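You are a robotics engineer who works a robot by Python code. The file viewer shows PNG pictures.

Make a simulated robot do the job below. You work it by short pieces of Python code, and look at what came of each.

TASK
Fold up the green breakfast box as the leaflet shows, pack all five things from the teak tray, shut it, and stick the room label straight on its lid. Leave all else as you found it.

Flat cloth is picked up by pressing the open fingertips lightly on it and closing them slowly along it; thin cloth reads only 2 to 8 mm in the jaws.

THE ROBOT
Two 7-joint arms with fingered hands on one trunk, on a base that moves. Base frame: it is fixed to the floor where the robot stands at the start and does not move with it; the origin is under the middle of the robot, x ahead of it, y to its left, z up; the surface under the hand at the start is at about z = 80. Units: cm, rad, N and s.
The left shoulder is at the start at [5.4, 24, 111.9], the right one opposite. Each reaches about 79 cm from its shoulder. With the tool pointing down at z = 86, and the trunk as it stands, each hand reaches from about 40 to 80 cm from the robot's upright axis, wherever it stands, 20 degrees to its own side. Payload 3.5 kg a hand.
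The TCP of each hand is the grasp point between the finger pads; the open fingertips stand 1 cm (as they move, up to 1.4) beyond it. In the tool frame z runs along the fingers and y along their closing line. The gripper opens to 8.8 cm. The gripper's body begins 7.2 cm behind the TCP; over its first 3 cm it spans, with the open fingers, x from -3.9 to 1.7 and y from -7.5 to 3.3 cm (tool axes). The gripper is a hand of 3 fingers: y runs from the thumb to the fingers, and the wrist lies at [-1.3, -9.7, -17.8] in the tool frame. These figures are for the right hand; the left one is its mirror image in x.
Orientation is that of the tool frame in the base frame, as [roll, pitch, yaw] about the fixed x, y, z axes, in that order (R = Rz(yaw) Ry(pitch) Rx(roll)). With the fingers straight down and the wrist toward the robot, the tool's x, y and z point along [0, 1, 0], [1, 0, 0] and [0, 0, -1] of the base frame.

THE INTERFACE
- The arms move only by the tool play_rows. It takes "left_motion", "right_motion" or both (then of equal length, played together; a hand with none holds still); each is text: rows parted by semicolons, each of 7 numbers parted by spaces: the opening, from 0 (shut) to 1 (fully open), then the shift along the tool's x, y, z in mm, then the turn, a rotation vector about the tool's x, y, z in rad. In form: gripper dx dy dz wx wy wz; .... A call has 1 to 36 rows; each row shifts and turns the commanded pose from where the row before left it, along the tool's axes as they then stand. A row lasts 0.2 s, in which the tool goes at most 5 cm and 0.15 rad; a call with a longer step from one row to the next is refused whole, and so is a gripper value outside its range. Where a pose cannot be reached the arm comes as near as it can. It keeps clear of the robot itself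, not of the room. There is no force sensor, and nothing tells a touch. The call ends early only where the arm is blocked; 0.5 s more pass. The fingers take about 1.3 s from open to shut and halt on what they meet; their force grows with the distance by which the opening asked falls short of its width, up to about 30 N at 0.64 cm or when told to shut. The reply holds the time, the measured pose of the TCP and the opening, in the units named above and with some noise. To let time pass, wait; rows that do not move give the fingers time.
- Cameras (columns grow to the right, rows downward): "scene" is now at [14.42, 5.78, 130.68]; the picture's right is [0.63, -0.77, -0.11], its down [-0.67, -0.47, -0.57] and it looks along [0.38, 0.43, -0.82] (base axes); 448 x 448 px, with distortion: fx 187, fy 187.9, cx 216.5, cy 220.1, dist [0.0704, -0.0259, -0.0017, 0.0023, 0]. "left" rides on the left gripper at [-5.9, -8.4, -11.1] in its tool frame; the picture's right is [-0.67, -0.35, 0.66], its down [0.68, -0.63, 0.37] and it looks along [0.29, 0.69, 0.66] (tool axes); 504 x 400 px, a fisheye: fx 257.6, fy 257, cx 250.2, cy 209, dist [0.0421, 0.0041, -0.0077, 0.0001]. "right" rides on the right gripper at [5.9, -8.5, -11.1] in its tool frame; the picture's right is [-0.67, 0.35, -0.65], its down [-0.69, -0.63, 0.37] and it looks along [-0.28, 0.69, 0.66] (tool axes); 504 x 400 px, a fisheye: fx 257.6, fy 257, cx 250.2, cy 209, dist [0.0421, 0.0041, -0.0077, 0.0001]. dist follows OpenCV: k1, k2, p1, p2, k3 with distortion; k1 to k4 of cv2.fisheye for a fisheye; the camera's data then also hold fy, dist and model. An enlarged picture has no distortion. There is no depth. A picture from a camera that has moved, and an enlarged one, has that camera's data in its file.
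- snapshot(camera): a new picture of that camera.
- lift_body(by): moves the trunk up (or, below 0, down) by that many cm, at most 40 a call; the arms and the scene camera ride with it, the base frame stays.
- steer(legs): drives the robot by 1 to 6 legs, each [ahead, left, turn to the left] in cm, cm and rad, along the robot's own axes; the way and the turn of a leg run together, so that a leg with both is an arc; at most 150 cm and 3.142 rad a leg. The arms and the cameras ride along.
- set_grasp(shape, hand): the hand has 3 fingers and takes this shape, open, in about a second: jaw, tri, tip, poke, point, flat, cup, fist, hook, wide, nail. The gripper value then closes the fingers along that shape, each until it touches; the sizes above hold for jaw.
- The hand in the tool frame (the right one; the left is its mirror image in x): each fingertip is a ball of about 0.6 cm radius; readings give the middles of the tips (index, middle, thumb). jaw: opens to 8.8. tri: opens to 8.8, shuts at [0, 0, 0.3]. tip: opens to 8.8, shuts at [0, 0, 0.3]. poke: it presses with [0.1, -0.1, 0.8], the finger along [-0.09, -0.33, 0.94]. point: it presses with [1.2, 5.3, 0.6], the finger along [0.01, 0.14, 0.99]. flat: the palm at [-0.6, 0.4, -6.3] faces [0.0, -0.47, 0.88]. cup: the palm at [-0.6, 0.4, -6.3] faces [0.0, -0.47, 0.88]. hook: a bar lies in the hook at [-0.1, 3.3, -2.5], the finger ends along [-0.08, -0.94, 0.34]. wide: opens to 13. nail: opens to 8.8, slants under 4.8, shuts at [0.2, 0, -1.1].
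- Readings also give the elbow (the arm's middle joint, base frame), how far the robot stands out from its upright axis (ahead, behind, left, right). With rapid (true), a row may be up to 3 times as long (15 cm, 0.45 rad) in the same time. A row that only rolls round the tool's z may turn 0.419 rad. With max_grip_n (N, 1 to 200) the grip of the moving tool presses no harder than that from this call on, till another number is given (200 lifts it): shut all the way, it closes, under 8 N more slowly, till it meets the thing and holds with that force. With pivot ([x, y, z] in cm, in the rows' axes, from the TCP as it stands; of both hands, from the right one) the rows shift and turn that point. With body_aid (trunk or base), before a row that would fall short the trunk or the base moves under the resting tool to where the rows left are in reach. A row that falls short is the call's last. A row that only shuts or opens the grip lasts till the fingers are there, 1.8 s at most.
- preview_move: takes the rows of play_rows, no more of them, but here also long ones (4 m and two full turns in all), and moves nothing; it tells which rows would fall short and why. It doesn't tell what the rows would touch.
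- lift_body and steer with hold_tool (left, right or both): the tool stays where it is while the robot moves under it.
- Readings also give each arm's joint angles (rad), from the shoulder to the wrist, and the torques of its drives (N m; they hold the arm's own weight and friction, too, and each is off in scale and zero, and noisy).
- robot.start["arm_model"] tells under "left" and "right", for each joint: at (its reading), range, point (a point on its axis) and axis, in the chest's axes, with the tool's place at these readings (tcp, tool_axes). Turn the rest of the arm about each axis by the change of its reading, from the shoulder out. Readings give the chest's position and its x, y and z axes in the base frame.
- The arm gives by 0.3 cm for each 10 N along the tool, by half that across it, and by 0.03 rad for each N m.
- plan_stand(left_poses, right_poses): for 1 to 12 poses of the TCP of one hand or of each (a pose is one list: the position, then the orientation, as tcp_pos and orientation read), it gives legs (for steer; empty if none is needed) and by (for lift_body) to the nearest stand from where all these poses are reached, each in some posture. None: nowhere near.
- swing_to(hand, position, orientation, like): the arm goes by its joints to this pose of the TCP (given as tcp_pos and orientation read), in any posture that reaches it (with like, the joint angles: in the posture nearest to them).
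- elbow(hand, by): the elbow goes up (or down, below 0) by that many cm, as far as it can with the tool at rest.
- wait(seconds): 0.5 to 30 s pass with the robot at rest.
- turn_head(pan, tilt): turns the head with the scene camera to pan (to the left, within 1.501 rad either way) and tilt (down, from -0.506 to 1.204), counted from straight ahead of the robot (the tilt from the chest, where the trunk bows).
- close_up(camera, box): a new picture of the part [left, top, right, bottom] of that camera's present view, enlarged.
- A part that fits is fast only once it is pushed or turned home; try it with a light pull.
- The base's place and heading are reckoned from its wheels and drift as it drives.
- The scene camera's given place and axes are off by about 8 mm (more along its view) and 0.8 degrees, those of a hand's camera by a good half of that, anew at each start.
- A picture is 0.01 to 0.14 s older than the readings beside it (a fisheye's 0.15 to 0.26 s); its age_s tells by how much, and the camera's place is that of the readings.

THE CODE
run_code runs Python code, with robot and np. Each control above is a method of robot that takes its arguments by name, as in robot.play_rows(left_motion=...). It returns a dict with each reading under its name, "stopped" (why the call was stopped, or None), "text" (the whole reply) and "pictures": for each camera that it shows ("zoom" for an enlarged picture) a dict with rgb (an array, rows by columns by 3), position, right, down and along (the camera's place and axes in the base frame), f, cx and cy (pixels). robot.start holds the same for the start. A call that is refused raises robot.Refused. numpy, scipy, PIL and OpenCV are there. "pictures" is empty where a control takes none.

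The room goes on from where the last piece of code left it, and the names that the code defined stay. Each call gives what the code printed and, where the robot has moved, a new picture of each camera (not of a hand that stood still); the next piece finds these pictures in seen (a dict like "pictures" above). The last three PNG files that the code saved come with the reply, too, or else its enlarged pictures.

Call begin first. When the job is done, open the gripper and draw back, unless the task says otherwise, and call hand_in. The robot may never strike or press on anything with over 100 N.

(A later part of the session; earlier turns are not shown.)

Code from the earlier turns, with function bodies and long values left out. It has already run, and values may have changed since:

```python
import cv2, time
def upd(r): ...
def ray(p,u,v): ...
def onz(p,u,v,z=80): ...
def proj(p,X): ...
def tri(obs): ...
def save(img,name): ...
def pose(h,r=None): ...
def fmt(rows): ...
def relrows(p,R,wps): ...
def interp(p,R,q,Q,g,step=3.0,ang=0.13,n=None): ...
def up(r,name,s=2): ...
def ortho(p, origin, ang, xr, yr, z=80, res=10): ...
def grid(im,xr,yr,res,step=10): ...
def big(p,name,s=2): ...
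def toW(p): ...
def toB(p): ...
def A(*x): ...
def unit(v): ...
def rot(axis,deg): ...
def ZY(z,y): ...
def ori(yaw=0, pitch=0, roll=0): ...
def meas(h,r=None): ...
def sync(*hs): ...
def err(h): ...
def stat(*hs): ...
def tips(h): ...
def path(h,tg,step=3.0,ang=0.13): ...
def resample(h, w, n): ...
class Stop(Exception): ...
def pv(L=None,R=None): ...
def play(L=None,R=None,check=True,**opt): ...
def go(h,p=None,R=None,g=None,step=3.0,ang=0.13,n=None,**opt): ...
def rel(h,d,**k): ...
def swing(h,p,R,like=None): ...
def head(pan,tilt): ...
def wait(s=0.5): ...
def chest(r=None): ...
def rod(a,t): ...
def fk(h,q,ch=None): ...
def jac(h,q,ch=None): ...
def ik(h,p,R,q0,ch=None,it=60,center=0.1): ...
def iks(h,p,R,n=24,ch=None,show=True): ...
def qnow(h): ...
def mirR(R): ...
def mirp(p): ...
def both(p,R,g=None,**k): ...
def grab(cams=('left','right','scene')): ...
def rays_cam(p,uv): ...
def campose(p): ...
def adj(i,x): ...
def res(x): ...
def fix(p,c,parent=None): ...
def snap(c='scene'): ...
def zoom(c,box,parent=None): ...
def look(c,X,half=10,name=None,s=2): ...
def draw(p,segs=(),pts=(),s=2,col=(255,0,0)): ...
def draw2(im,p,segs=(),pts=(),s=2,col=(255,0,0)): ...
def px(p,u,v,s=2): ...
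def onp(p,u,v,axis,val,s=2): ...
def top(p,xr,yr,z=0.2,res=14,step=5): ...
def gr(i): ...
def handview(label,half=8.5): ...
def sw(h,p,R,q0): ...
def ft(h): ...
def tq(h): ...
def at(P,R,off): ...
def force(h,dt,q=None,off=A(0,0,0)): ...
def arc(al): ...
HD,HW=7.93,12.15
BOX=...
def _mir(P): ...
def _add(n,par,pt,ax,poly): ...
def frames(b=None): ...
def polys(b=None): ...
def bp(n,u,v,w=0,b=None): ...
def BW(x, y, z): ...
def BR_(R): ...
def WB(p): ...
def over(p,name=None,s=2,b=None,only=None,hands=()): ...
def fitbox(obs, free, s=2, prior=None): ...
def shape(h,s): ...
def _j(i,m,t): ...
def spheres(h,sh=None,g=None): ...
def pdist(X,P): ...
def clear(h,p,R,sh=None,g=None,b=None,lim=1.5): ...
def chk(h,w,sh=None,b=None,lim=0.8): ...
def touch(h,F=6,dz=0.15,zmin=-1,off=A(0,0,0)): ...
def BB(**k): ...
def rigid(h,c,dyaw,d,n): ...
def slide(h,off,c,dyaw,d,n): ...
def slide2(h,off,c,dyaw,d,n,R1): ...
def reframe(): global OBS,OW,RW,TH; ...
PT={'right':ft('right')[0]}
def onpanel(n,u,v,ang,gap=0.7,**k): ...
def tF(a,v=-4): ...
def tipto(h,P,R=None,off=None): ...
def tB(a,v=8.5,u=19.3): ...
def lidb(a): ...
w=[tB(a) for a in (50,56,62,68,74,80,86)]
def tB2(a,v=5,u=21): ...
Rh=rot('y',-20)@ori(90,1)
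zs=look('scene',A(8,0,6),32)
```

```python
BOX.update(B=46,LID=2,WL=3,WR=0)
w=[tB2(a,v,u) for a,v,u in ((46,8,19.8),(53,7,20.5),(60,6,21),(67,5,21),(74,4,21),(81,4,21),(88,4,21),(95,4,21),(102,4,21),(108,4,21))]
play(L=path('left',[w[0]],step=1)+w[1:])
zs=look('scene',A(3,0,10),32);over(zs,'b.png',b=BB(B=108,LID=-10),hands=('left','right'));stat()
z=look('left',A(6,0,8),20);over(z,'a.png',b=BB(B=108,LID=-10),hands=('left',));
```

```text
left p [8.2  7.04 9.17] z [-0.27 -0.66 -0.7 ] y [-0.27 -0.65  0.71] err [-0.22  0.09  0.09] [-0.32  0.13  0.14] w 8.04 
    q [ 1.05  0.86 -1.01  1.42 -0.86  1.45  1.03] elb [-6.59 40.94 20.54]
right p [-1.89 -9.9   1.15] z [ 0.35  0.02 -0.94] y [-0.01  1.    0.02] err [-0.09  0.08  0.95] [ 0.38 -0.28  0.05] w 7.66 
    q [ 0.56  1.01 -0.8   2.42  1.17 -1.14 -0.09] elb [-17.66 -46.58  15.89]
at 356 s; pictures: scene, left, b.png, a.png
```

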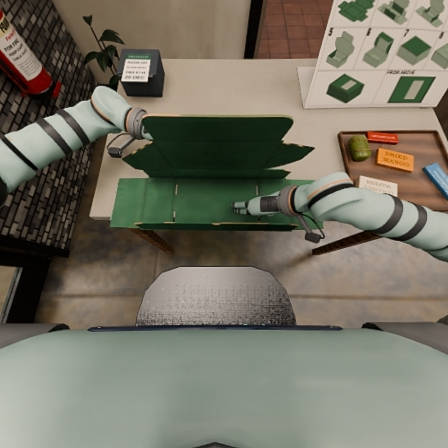

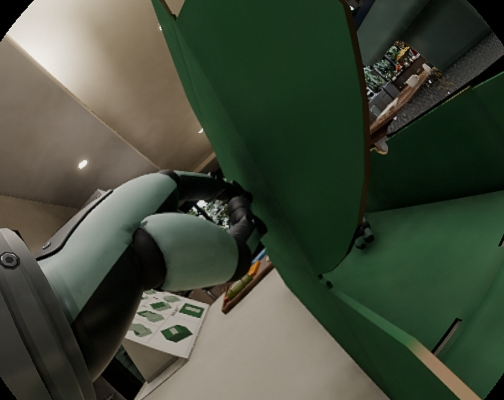

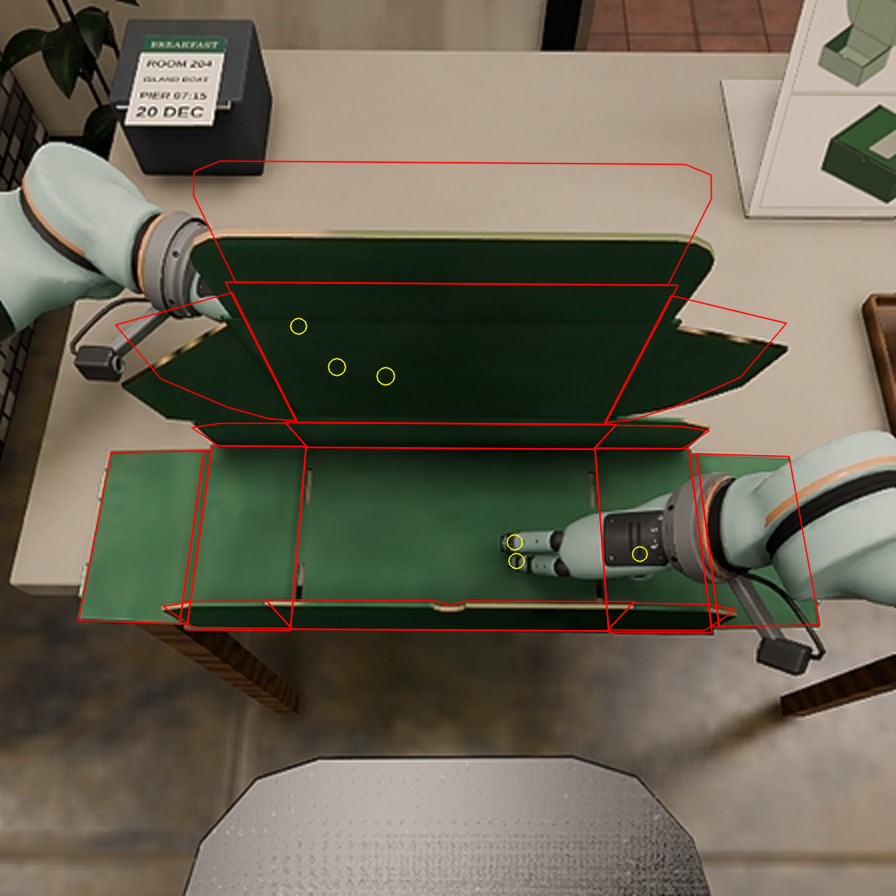

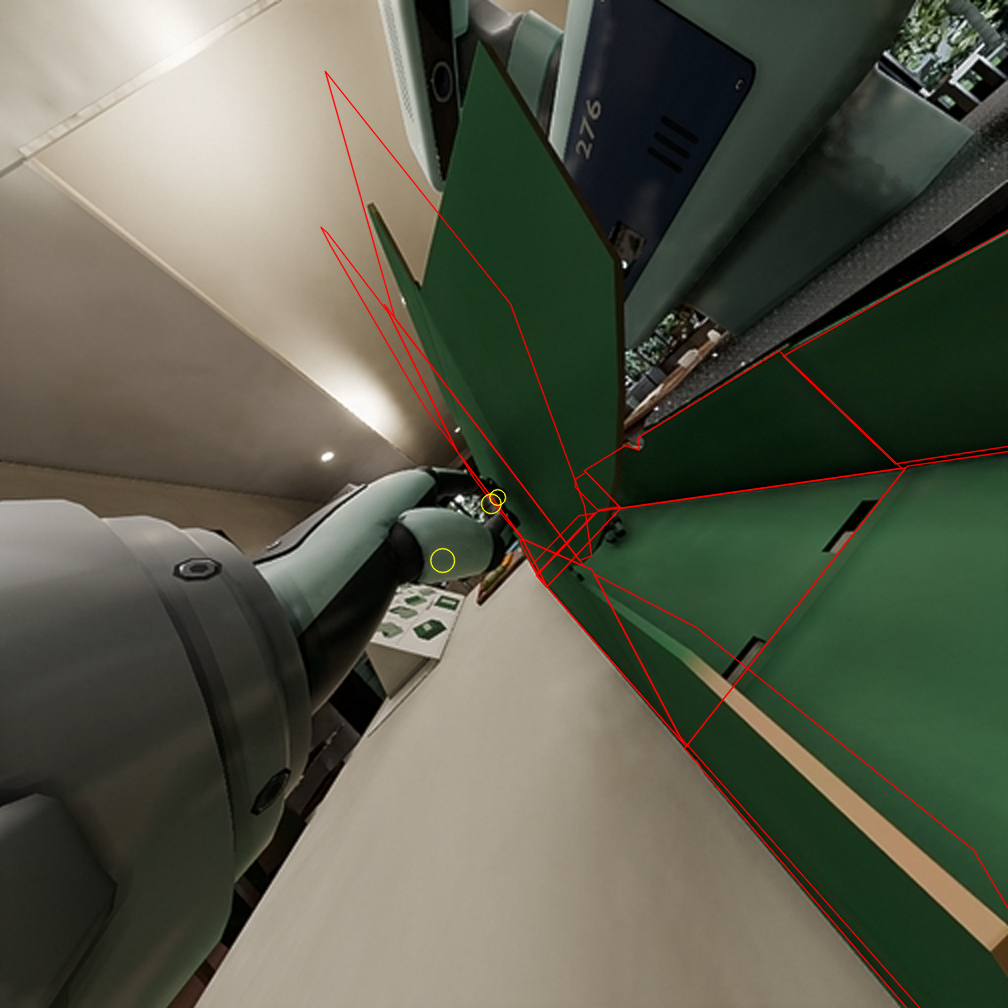

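```python
BOX.update(B=105,LID=0,WL=10,WR=0)
fitbox([(zs,221,321,'LID',1),(zs,681,322,'LID',2),(zs,122,384,'WL',4),(zs,787,348,'WR',4),(zs,710,429,'BR',3),(z,481,42,'WL',4),(z,616,262,'WL',3),(z,686,657,'BL',2),(z,417,283,'LID',1)],['B','LID','WL','WR','BL'])
def show(c): return {k:x for k,x in c.items() if not k.startswith(('base','table','R:','R1:','R2:'))}
for a in (115,120,125,131): print(a,show(clear('right',*meas('right'),b=BB(B=a),lim=1)))
for u,v,rl,yw in ((-2,-14,20,90),(-2,-17,20,90),(-2,-14,28,90),(-2,-19,20,90),(-2,-14,20,75),(-2,-12,20,70)):
    R=rot('y',-rl)@ori(yw,1);p=BW(u,v,0.9)
    print(u,v,rl,yw,show(clear('right',p,R,b=BB(B=131),lim=1.0)),ik('right',p,R,qnow('right'))[:3])
```

```text
{'B': 106.46, 'LID': -0.45, 'WL': 17.51, 'WR': -0.81, 'BL': -4.43} res [0.13 0.09 0.17 0.03 0.11 0.05 0.09 0.3  0.12]
115 {}
120 {'WR:wrist': 0.6}
125 {'WR:wrist': -1.0}
131 {'LID:palm': 0.5, 'WR:palm': -0.4, 'WR:wrist': -3.1}
-2 -14 20 90 {'WR:palm': -0.3, 'WR:wrist': -1.2} (array([ 0.44,  1.11, -0.68,  2.4 ,  1.28, -1.06, -0.26]), np.float64(2.7495934359345766e-14), np.float64(0.1085190195161383))
-2 -17 20 90 {'WR:palm': 0.7} (array([ 0.38,  1.23, -0.63,  2.4 ,  1.36, -0.94, -0.39]), np.float64(2.1159432497067665e-14), np.float64(0.11804493632877922))
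-2 -14 28 90 {'FR:thumb': 1.0, 'FR:palm': 0.8, 'WR:wrist': 0.1} (array([ 0.31,  1.06, -0.61,  2.46,  1.09, -1.05, -0.31]), np.float64(3.2622484450295296e-14), np.float64(0.05817224756234296))
-2 -19 20 90 {} (array([ 0.34,  1.32, -0.61,  2.38,  1.42, -0.85, -0.49]), np.float64(3.962171085092599e-14), np.float64(0.1313119304642214))
-2 -14 20 75 {'WR:palm': 0.7, 'WR:wrist': -0.0} (array([ 0.27,  1.02, -0.56,  2.46,  1.05, -1.09, -0.02]), np.float64(1.8419901377330527e-14), np.float64(0.057052339574140465))
-2 -12 20 70 {'WR:palm': 1.0, 'WR:wrist': -0.4} (array([ 0.26,  0.9 , -0.59,  2.47,  0.93, -1.18,  0.12]), np.float64(1.1205259200469516e-14), np.float64(0.042323744474470626))
at 356 s; pictures: none, as the robot has not moved
```

```python
def tB2(a,v=3,u=21):
    R=ori(np.interp(a,[40,90,130],[-90,-110,-118]),np.interp(a,[40,90,130],[48,48,42]))
    return (at(bp('LID',u,v,-0.72,BB(B=a,LID=0)),R,PT['left']),R,1)
play(L=[tB2(a,4) for a in (98,90,82,74,66,60)])
rel('right',(0,0,2.5),n=3)
Rh=rot('y',-23)@ori(90,1)
go('right',BW(-1.8,-17.8,2.8),Rh);go('right',BW(-1.8,-17.8,1.4))
touch('right',17,zmin=-0.1);print(tips('right'))
print(show(clear('right',*meas('right'),b=BB(B=132),lim=1)))
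play(L=[tB2(a,v) for a,v in ((66,3.5),(73,2.5),(80,2),(87,2),(94,2),(101,2),(108,2),(114,2),(120,2),(125,2),(129,2))])
zs=look('scene',A(3,0,10),32);over(zs,'b.png',b=BB(B=129),hands=('left','right'));stat()
z=look('left',A(4,0,8),20);over(z,'a.png',b=BB(B=129),hands=('left',));
```

```text
touch right z 0.05 f [ -3.44  -7.12 -15.18] err [-0.1   0.22  0.86]
[[ -2.21 -12.71   0.71]
 [ -0.85 -12.68   1.21]
 [ -1.69 -22.81   0.71]]
{'WR:palm': 1.0}
left p [3.32 4.96 7.39] z [-0.31 -0.59 -0.74] y [-0.34 -0.66  0.67] err [-0.19  0.02  0.23] [0.11 0.2  0.06] w 0.0 
    q [ 1.03  0.86 -1.07  1.57 -0.91  1.36  1.09] elb [-6.59 41.43 20.17]
right p [ -1.77 -17.61   0.96] z [ 0.39  0.02 -0.92] y [-0.    1.    0.02] err [-0.08  0.17  0.91] [ 0.11 -0.03 -0.27] w 7.73 
    q [ 0.36  1.3  -0.65  2.41  1.27 -0.83 -0.41] elb [-23.06 -51.91  22.02]
at 372 s; pictures: scene, right, left, b.png, a.png
```

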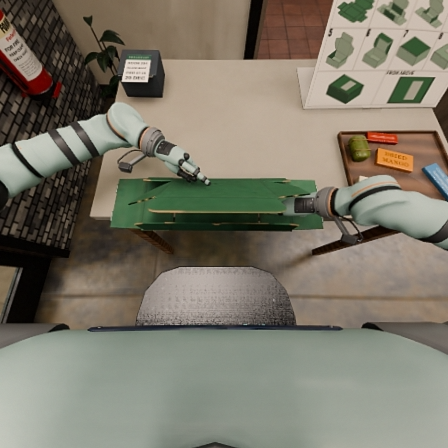

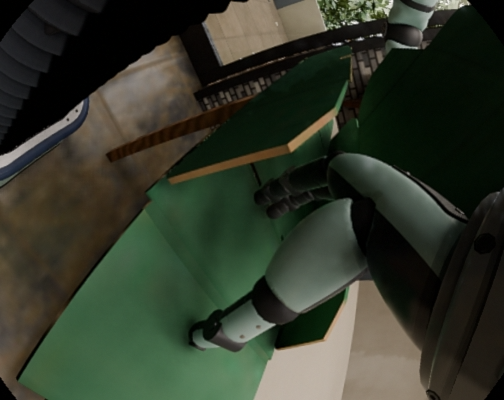

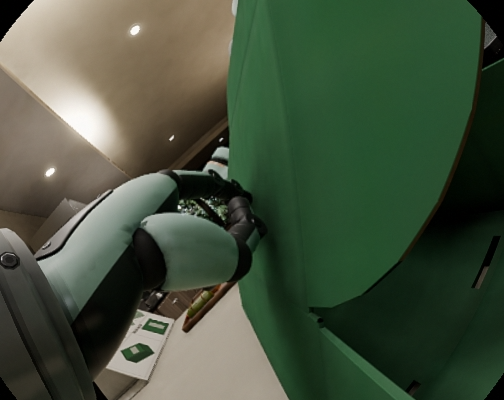

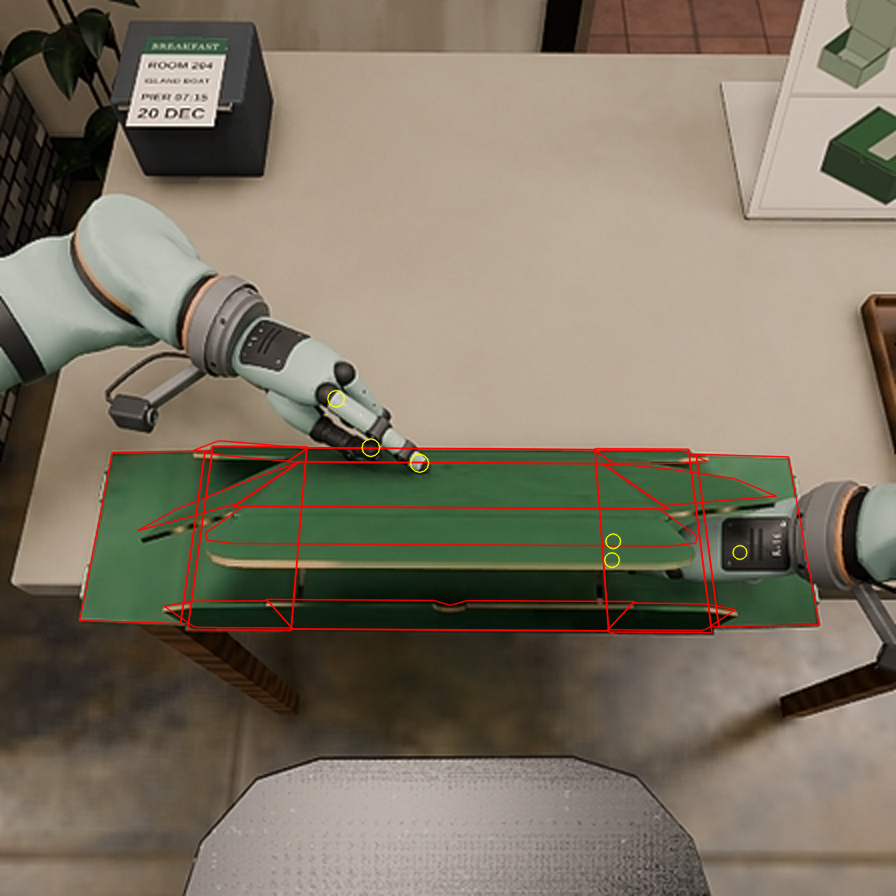

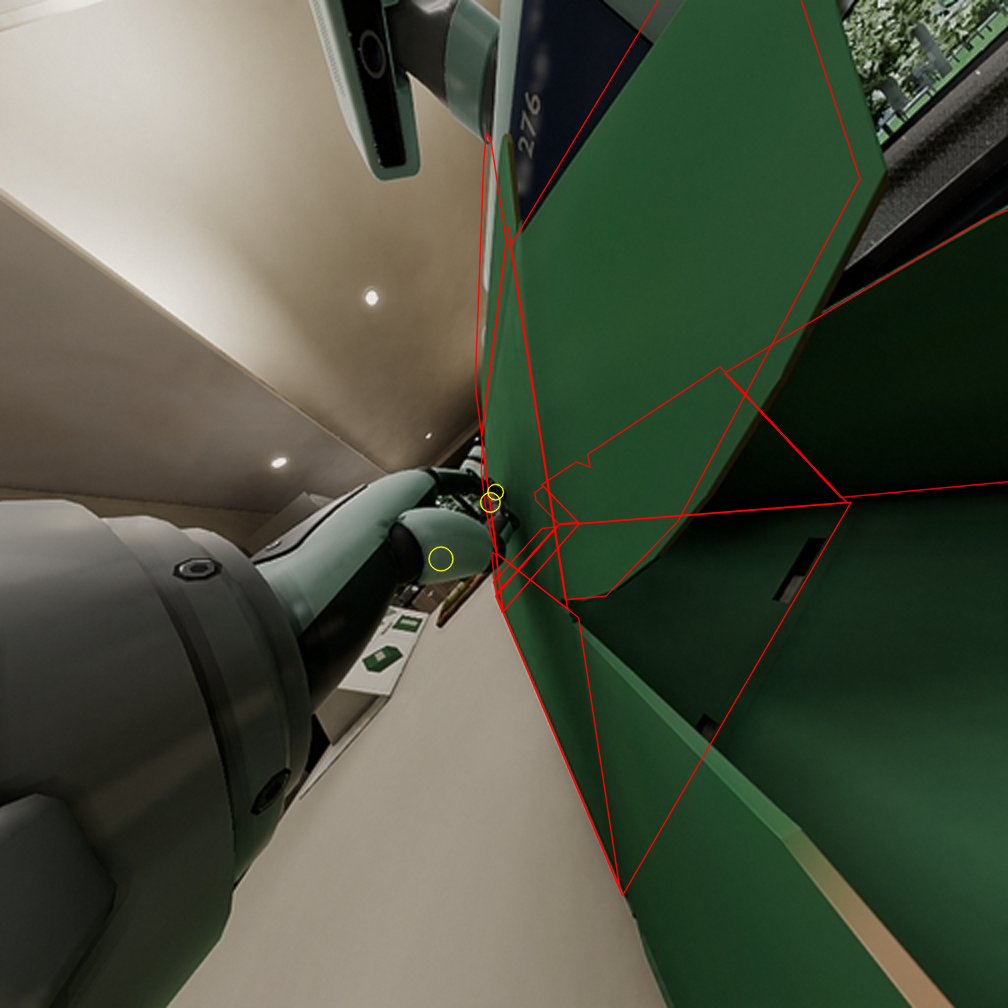

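```python
play(L=[tB2(a,v) for a,v in ((122,2),(114,2),(106,2),(98,2),(90,3),(82,5),(76,8))])
wait(1)
BOX.update(B=88,BL=0,WL=17)
zs=look('scene',A(3,0,10),32);over(zs,'b.png',hands=('left','right'))
z=look('left',A(4,0,8),20);over(z,'a.png',hands=('left',));
```

```text
at 379 s; pictures: scene, left, b.png, a.png
```

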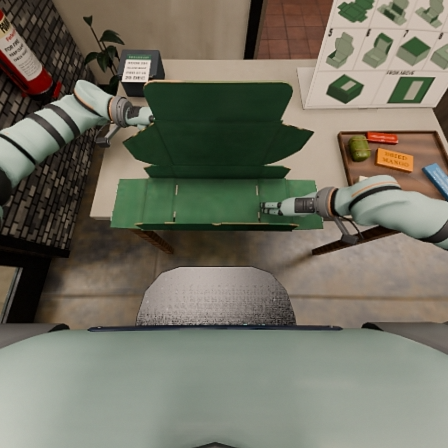

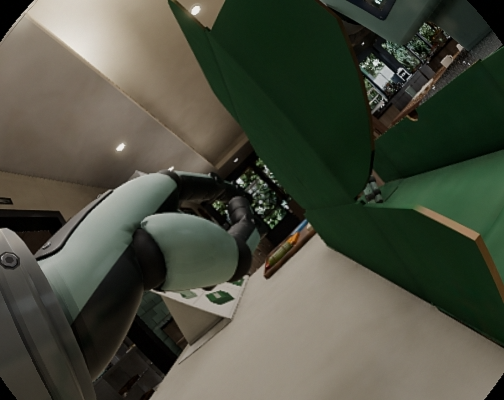

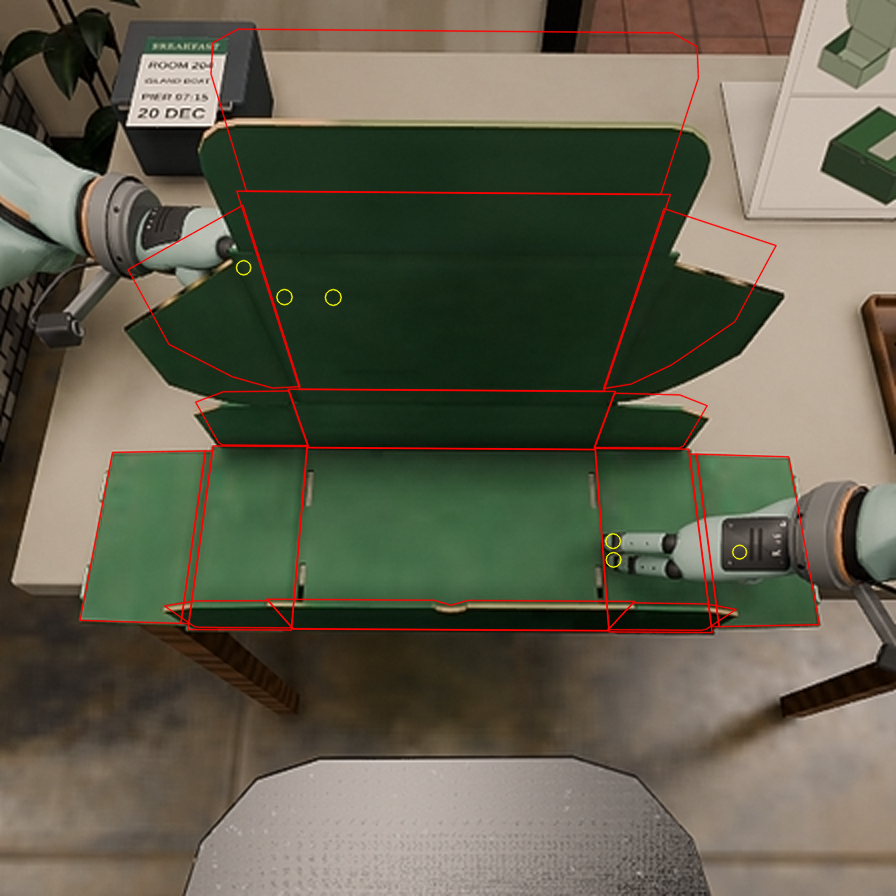

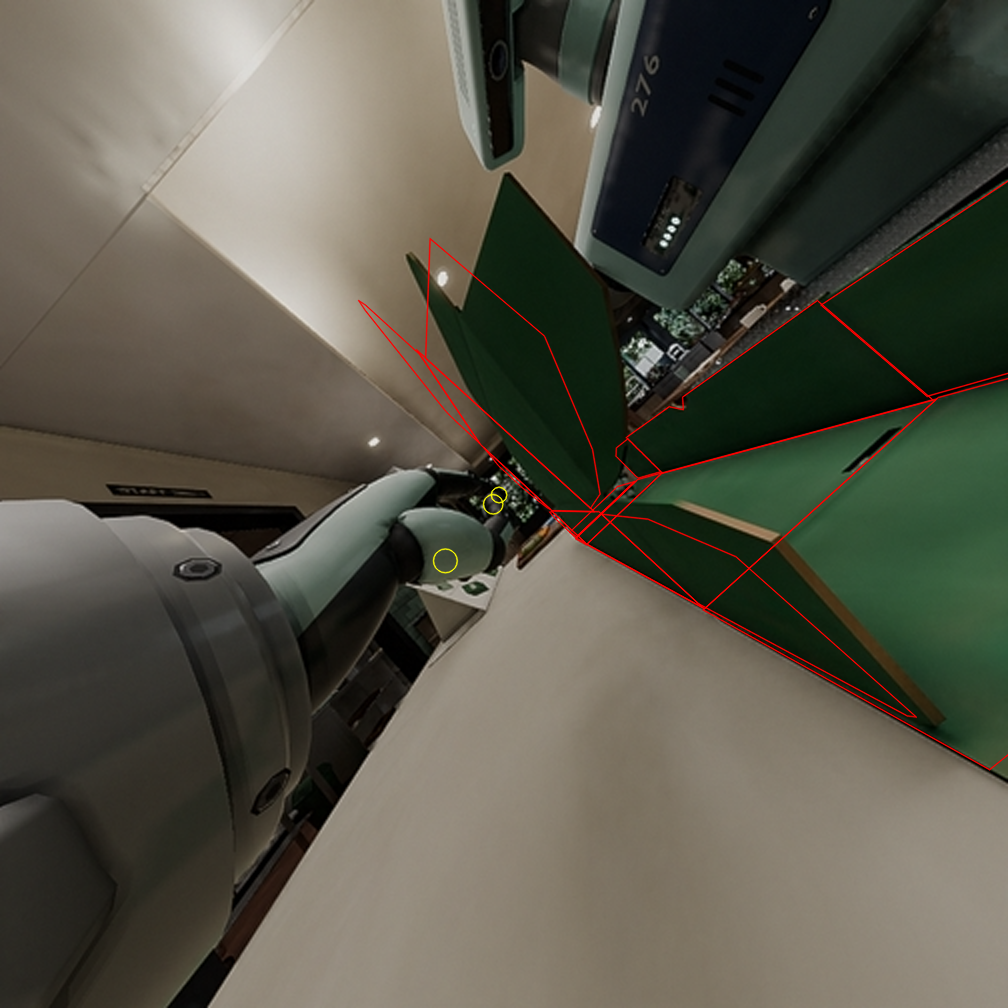

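```python
BOX.update(B=97)
fitbox([(zs,229,254,'LID',1),(zs,678,254,'LID',2),(zs,124,328,'WL',4),(zs,785,294,'WR',4),(zs,709,419,'BR',3),(z,507,174,'WL',4),(z,605,282,'WL',3),(z,679,504,'BL',2),(z,780,540,'BL',3),(z,459,308,'LID',1),(z,409,254,'T',2),(z,822,297,'F',1),(zs,162,610,'FL',3),(zs,738,615,'FR',3)],['B','LID','WL','WR','BL','T','F'])
wait(15)
zs=look('scene',A(3,0,10),32);over(zs,'b.png')
z=look('left',A(4,0,8),20);over(z,'a.png');
```

```text
{'B': 98.93, 'LID': -2.43, 'WL': 17.92, 'WR': -1.33, 'BL': -1.6, 'T': 0.05, 'F': 85.23} res [0.09 0.08 0.11 0.06 0.07 0.03 0.25 0.32 0.31 0.02 0.15 0.11 0.1  0.15]
at 397 s; pictures: scene, b.png, a.png
```

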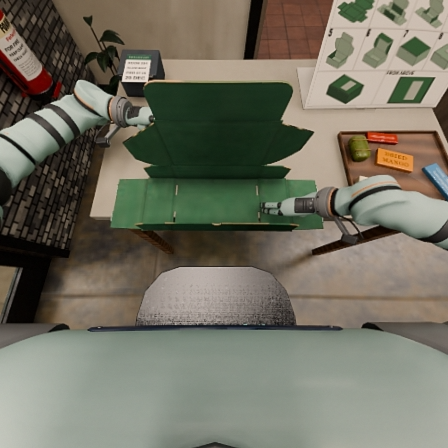

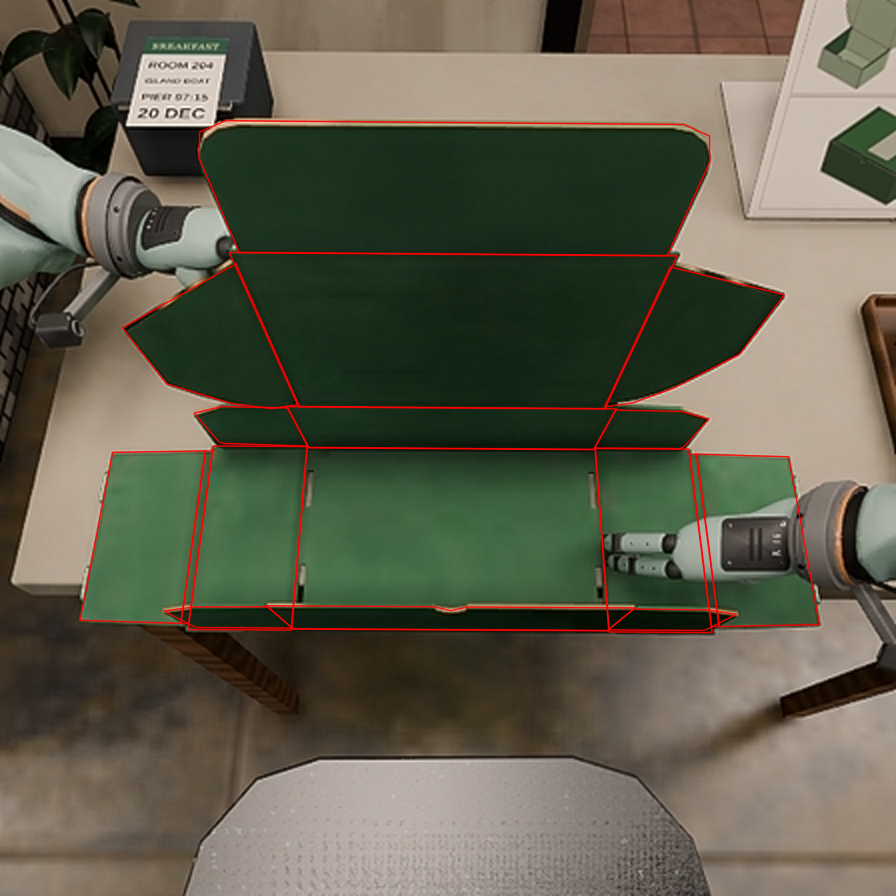

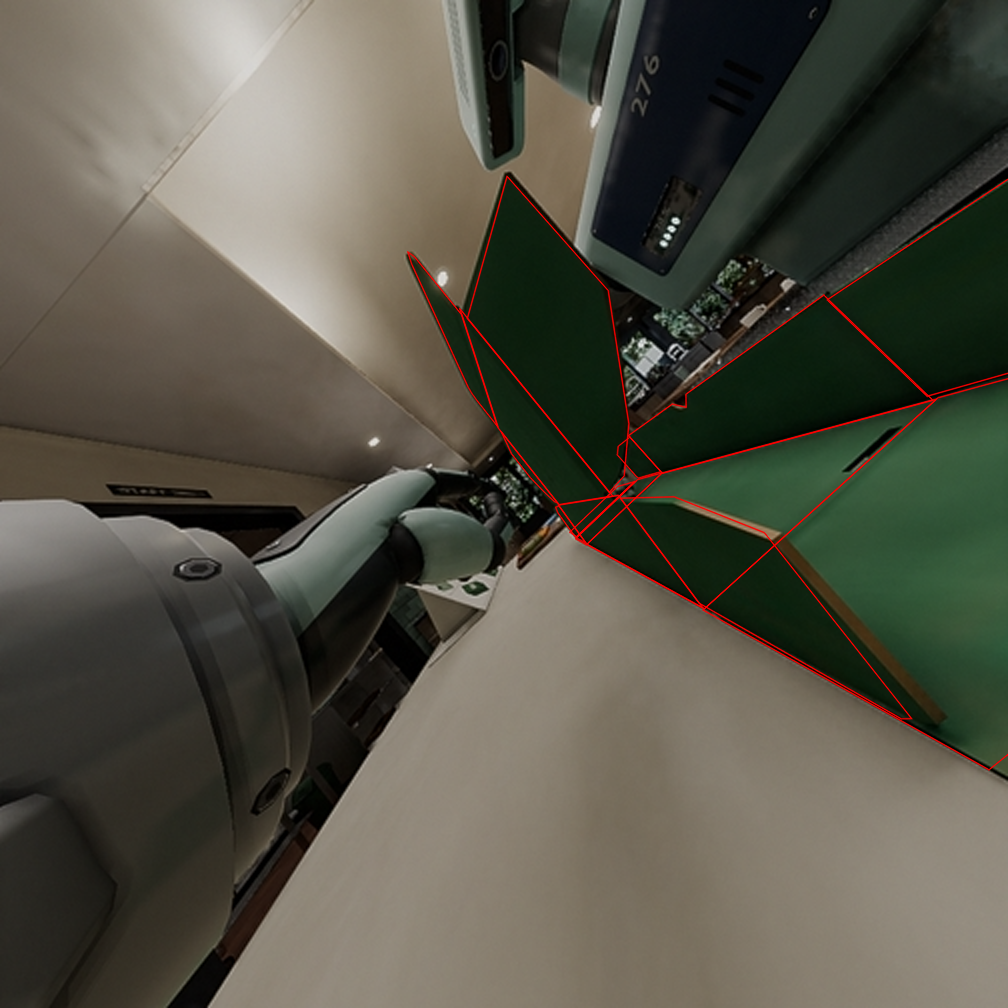

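```python
BOX.update(B=97.5,LID=0,WL=18,WR=0,BL=0,T=0,F=87)
Ri=ori(-55,40)
def tBi(a,gap=0.72): return (at(bp('LID',22,4,gap,BB(B=a)),Ri,PT['left']),Ri,1)
w=path('left',[tipto('left',A(13,22,14),ori(-90,45)),tipto('left',A(1.5,22,15),ori(-70,40)),tipto('left',A(1.5,10,15),Ri),tBi(97.5,2)])
chk('left',w,lim=2)
al=[97,90,83,76,70,65,61]
w2=[tBi(a) for a in al];chk('left',w2,b=lambda k:BB(B=al[k]),lim=2)
play(L=w);play(L=w2+w2[::-1][1:]+[tBi(100,2)]);wait(0.7)
zs=look('scene',A(3,0,10),32);over(zs,'b.png',b=BB(B=92));stat()
```

```text
clear left {'LID:idx': (1.2, 17), 'LID:mid': (1.9, 17)}
clear left {'LID:idx': (-0.1, 1), 'LID:mid': (0.6, 0), 'LID:palm': (1.1, 0), 'WL:mid': (1.3, 6), 'WL:palm': (1.1, 0), 'WL:wrist': (1.9, 0)}
left p [ 2.36  7.67 10.23] z [ 0.37 -0.53 -0.77] y [ 0.44 -0.63  0.64] err [-0.14 -0.34  0.02] [-0.07 -0.05  0.17] w 0.0 
    q [ 0.49  1.14 -0.77  2.43  0.32 -0.43  0.9 ] elb [-19.37  49.93  18.59]
right p [ -1.72 -17.6    0.88] z [ 0.39  0.02 -0.92] y [-0.01  1.    0.02] err [-0.03  0.18  0.83] [ 0.01 -0.09 -0.09] w 7.71 
    q [ 0.36  1.3  -0.65  2.41  1.28 -0.83 -0.42] elb [-22.77 -51.49  22.11]
at 408 s; pictures: scene, left, b.png
```

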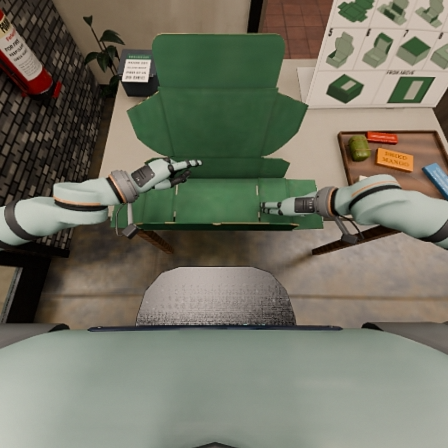

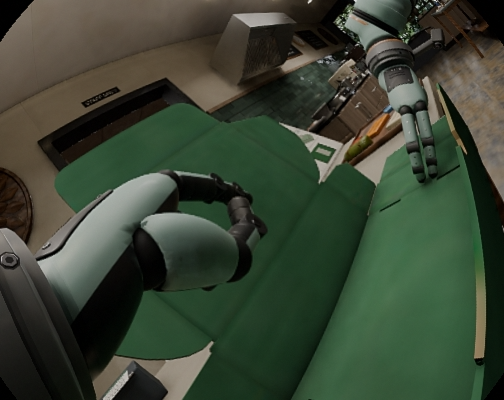

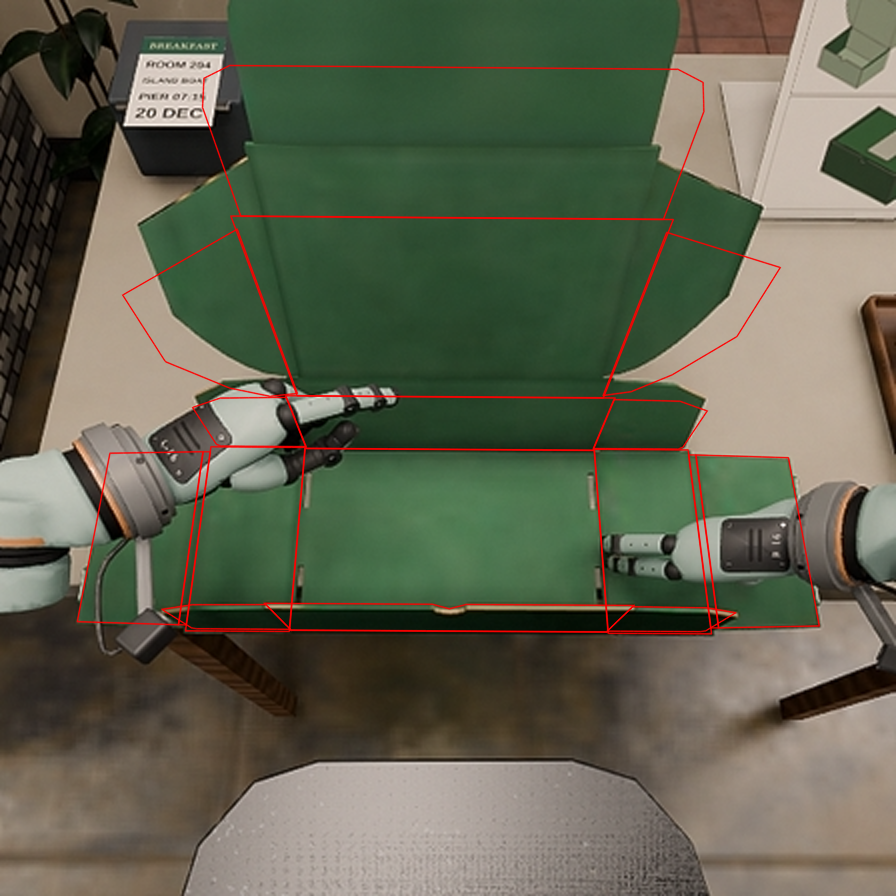

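```python
BOX.update(B=78)
fitbox([(zs,246,144,'LID',1),(zs,660,146,'LID',2),(zs,138,224,'WL',4),(zs,763,207,'WR',4),(zs,705,400,'BR',3)],['B','WL','WR'])
B0=BOX['B']
w=path('left',[tipto('left',A(4,22,15),ori(-70,40)),tipto('left',A(15,22,13),ori(-90,45)),tB2(B0-14,12),tB2(B0-8,3)])
chk('left',w,lim=1.5);play(L=w)
def cycB(amax):
    al=list(np.arange(B0,amax,7))+[amax]
    play(L=[tB2(a,2) for a in al]+[tB2(a,2) for a in al[::-1][1:]]+[tB2(B0-4,3)]);wait(0.7)
cycB(108)
zs=look('scene',A(3,0,10),32);over(zs,'b.png',b=BB(B=85));
```

```text
{'B': 78.04, 'WL': 18.35, 'WR': -0.09} res [0.07 0.08 0.12 0.01 0.37]
clear left {}
at 419 s; pictures: scene, left, b.png
```

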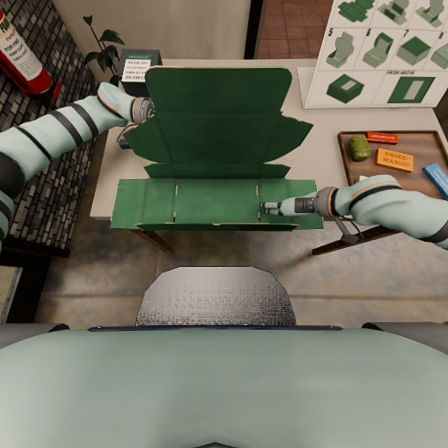

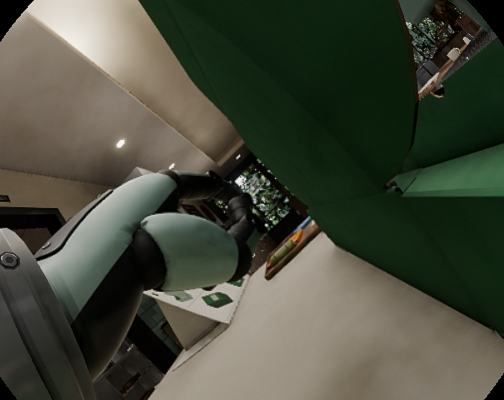

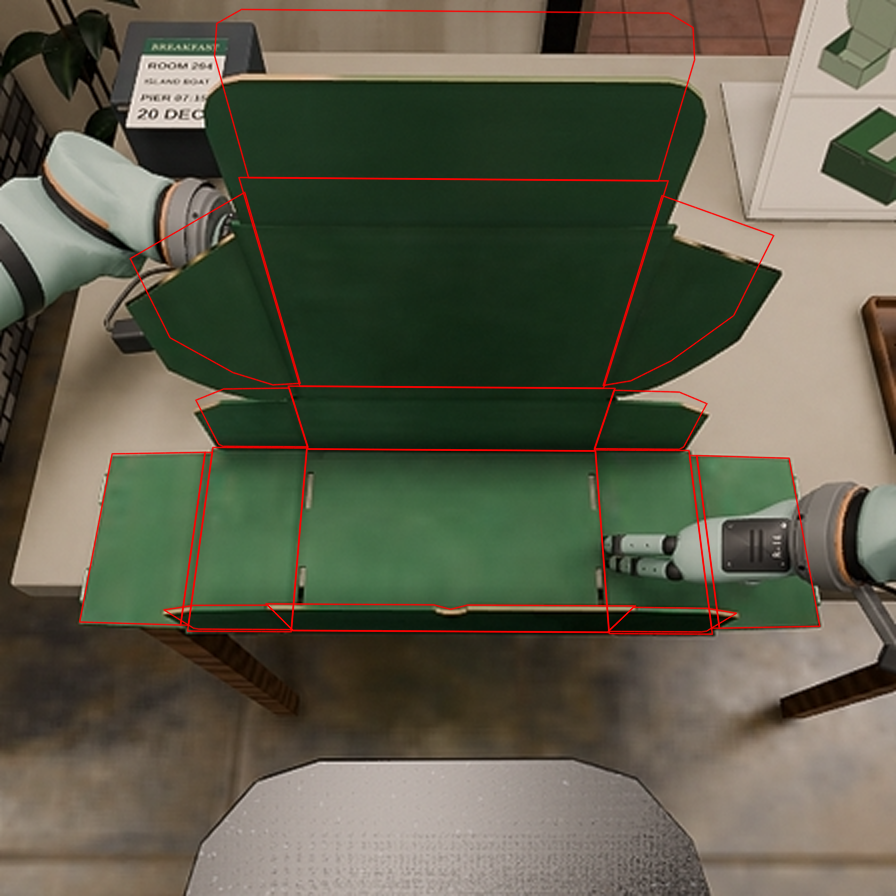

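```python
BOX.update(B=93)
fitbox([(zs,230,224,'LID',1),(zs,676,225,'LID',2),(zs,126,303,'WL',4),(zs,782,272,'WR',4),(zs,708,415,'BR',3)],['B'])
w=path('left',[tipto('left',A(15,22,12),ori(-100,42))]);chk('left',w);play(L=w)
rel('right',(0,0,2.5),n=3)
Rh=rot('y',-5)@ori(90,1)
w=path('right',[(BW(0,-5,3),Rh),(BW(0,-5,1.4),Rh)]);chk('right',w,lim=2);play(R=w)
touch('right',13,zmin=0.1)
def tE(n,e,r=5.6,z=4.0,gap=0.72):
    h='left' if n[1]=='L' else 'right';s=1 if h=='left' else -1;k=-1 if n[0]=='F' else 1
    yw=np.interp(e,[0,60,130],[100,92,82]) if k>0 else np.interp(e,[0,60,130],[68,82,90])
    R=BR_(ori(-s*yw,34));P=bp(n,k*(HD+z),s*(11.97+r),-gap,BB(**{n:e}))
    return (at(P,R,PT[h]),R,1)
al=list(range(-10,131,10))
for n in ('BL','FL'):
    w=[tE(n,e) for e in al];chk('left',w,b=lambda k:BB(**{n:max(0,al[k])}),lim=1.5)
    for k in (0,6,14): print(ik('left',*w[k][:2],qnow('left'))[:3])
```

```text
{'B': 92.96} res [0.07 0.1  0.12 0.06 0.19]
clear left {}
clear right {'base:idx': (0.4, 5), 'base:mid': (0.5, 5), 'R:thumb': (1.7, 0), 'R1:thumb': (1.6, 0), 'R2:thumb': (1.7, 0), 'table:idx': (0.6, 5), 'table:thumb': (0.6, 5), 'base:thumb': (0.4, 5), 'table:mid': (0.7, 5)}
touch right z 0.35 f [ -1.67  -2.25 -13.15] err [ 0.1  -0.05  0.72]
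clear left {'BL:idx': (0.0, 12), 'BL:thumb': (1.2, 1)}
(array([ 0.99,  1.03, -1.13,  1.17, -0.88,  1.55,  0.77]), np.float64(6.206874748819491e-14), np.float64(1.1391411467386037))
(array([ 0.78,  1.21, -1.04,  1.59, -0.74,  1.18,  0.94]), np.float64(3.5552154105426856e-14), np.float64(0.9281006270437204))
(array([ 0.74,  1.21, -1.08,  1.88, -0.61,  0.62,  1.2 ]), np.float64(4.69335620705435e-14), np.float64(0.6287176310377081))
clear left {'FL:idx': (-0.1, 1)}
(array([-0.07,  1.61, -0.71,  2.27,  0.12,  0.5 ,  0.36]), np.float64(2.6521043965866754e-14), np.float64(0.24310750970100736))
(array([ 0.39,  1.48, -0.9 ,  2.06, -0.39,  0.69,  0.87]), np.float64(2.104992257579946e-14), np.float64(0.45303939244026914))
(array([ 0.68,  1.28, -1.08,  2.01, -0.67,  0.69,  1.16]), np.float64(3.814041974551376e-14), np.float64(0.5024125245459068))
at 429 s; pictures: scene, right, left
```

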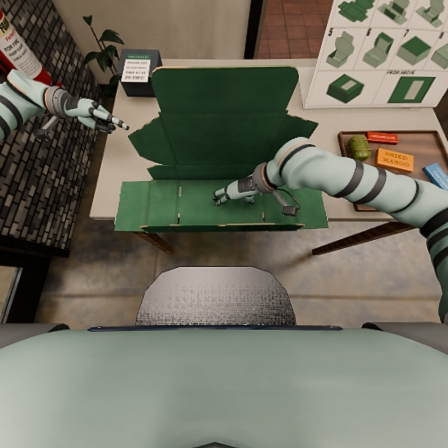

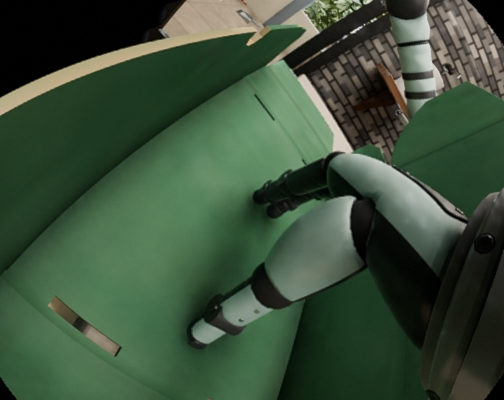

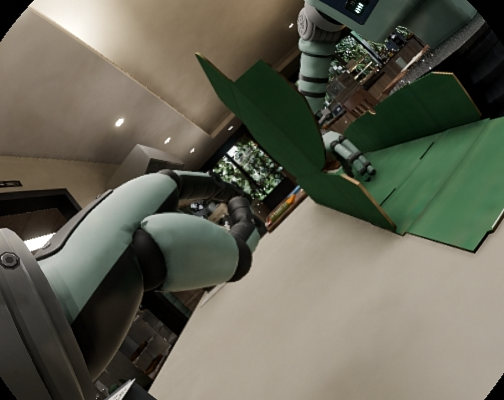

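```python
lib6=r'''
from scipy.optimize import minimize
def robotmask(p,grow=0.8):
    m=np.zeros(p['rgb'].shape[:2],np.uint8)
    for h in ('left','right'):
        q,R=meas(h);s=spheres(h);X=q+s[:,:3]@R.T;rr=s[:,3]+grow
        pts=fk(h,qnow(h))[2]
        for a,b in ((pts[5],pts[3]),(pts[3],pts[1])):
            X=np.vstack([X,np.linspace(a,b,12)]);rr=np.r_[rr,np.full(12,5.5)]
        d=(X-p['position'])@p['along']
        for x,r_,dd in zip(X,rr,d):
            if dd<r_*0.5+1: continue
            u,v=proj(p,x)[0]
            if abs(u)<3000 and abs(v)<3000: cv2.circle(m,(int(u),int(v)),int(r_*p['f']/dd*1.05),1,-1)
    return m>0
def green(p):
    i=cv2.GaussianBlur(p['rgb'].astype(np.float32),(0,0),0.6);return np.clip(((i[...,1]-i[...,0])/(i[...,1]+i[...,0]+6)+0.0)/0.14,0,1)
def sil(p,b,ss=2):
    H,W=p['rgb'].shape[:2];m=np.zeros((H*ss,W*ss),np.uint8)
    for n,P in polys(b).items():
        if ((P-p['position'])@p['along']).min()<0.5: continue
        cv2.fillPoly(m,[np.round(((proj(p,P)+.5)*ss-.5).clip(-9000,9000)*16).astype(np.int32)],255,cv2.LINE_8,4)
    return cv2.resize(m,(W,H),interpolation=cv2.INTER_AREA)/255.
def autofit(ps,free=('x','y','yaw')):
    D=[(p,green(p),~robotmask(p)) for p in ps]
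    st=np.array([0.3 if k in 'xyz' else (1 if k in('yaw','pitch','roll') else 4) for k in free]);x0=np.array([BOX[k] for k in free],float)
    def f(x):
        b=BB(**dict(zip(free,x0+x*st)));return sum(np.abs(sil(p,b)-g)[m].sum() for p,g,m in D)+3*(x**2).sum()
    n=len(free);so=minimize(f,np.zeros(n),method='Nelder-Mead',options=dict(initial_simplex=np.vstack([np.zeros(n),np.eye(n)*1.5]),xatol=0.05,fatol=2,maxfev=120*n))
    BOX.update({k:round(float(v),2) for k,v in zip(free,x0+so.x*st)});print('fit',{k:BOX[k] for k in free})
'''
exec(lib6)
zs=look('scene',A(3,0,8),33);autofit([zs]);over(zs,'b.png',hands=('right',));
```

```text
fit {'x': 0.12, 'y': -1.14, 'yaw': 0.78}
at 429 s; pictures: b.png
```

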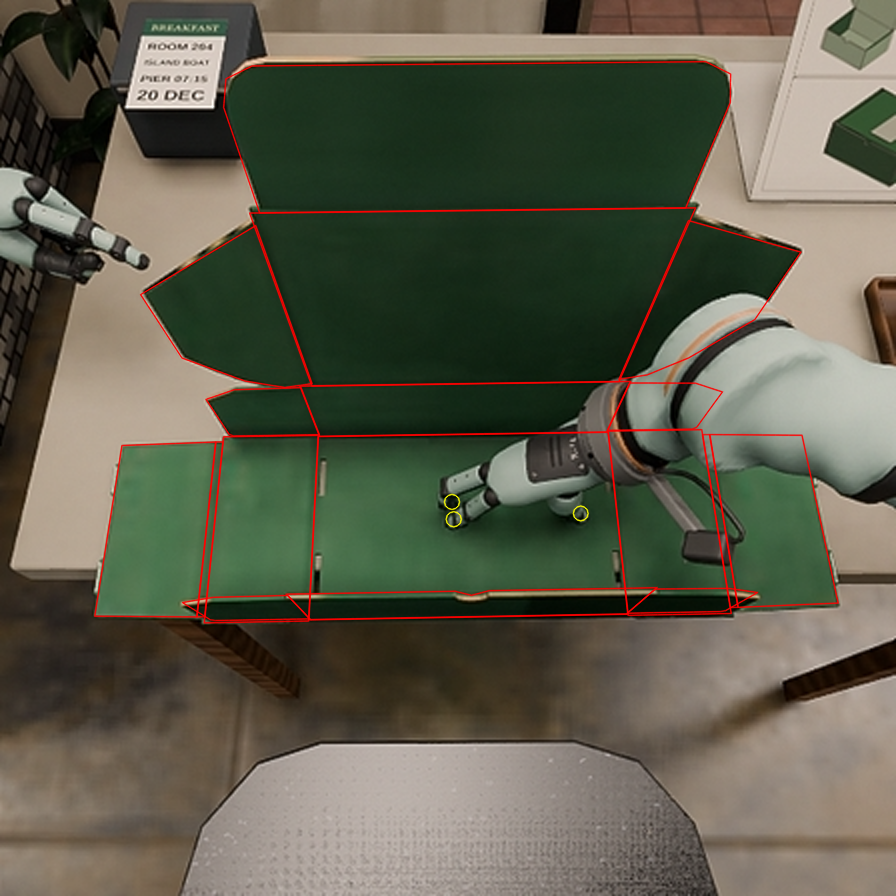

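```python
def ear(n,e0,e1,back=60,first=True):
    h='left' if n[1]=='L' else 'right';K='L' if h=='left' else 'R'
    if first:
        t=tE(n,e0-14);w=path(h,[(t[0]+A(0,3 if h=='left' else -3,1),t[1]),t]);chk(h,w,lim=1);play(**{K:w})
    al=list(np.arange(e0-4,e1,10))+[e1]
    play(**{K:[tE(n,e) for e in al]})
    z=look('scene',BW(0,0,4),22)
    play(**{K:[tE(n,e) for e in list(np.arange(e1-10,back,-10))+[back]]});wait(0.5)
    return z,look('scene',BW(0,0,4),22)
z1,z2=ear('BL',0,118)
over(z1,'a.png',b=BB(BL=118),hands=('left',));over(z2,'b.png',b=BB(BL=85),hands=('left',));
```

```text
clear left {}
at 439 s; pictures: scene, right, left, a.png, b.png
```

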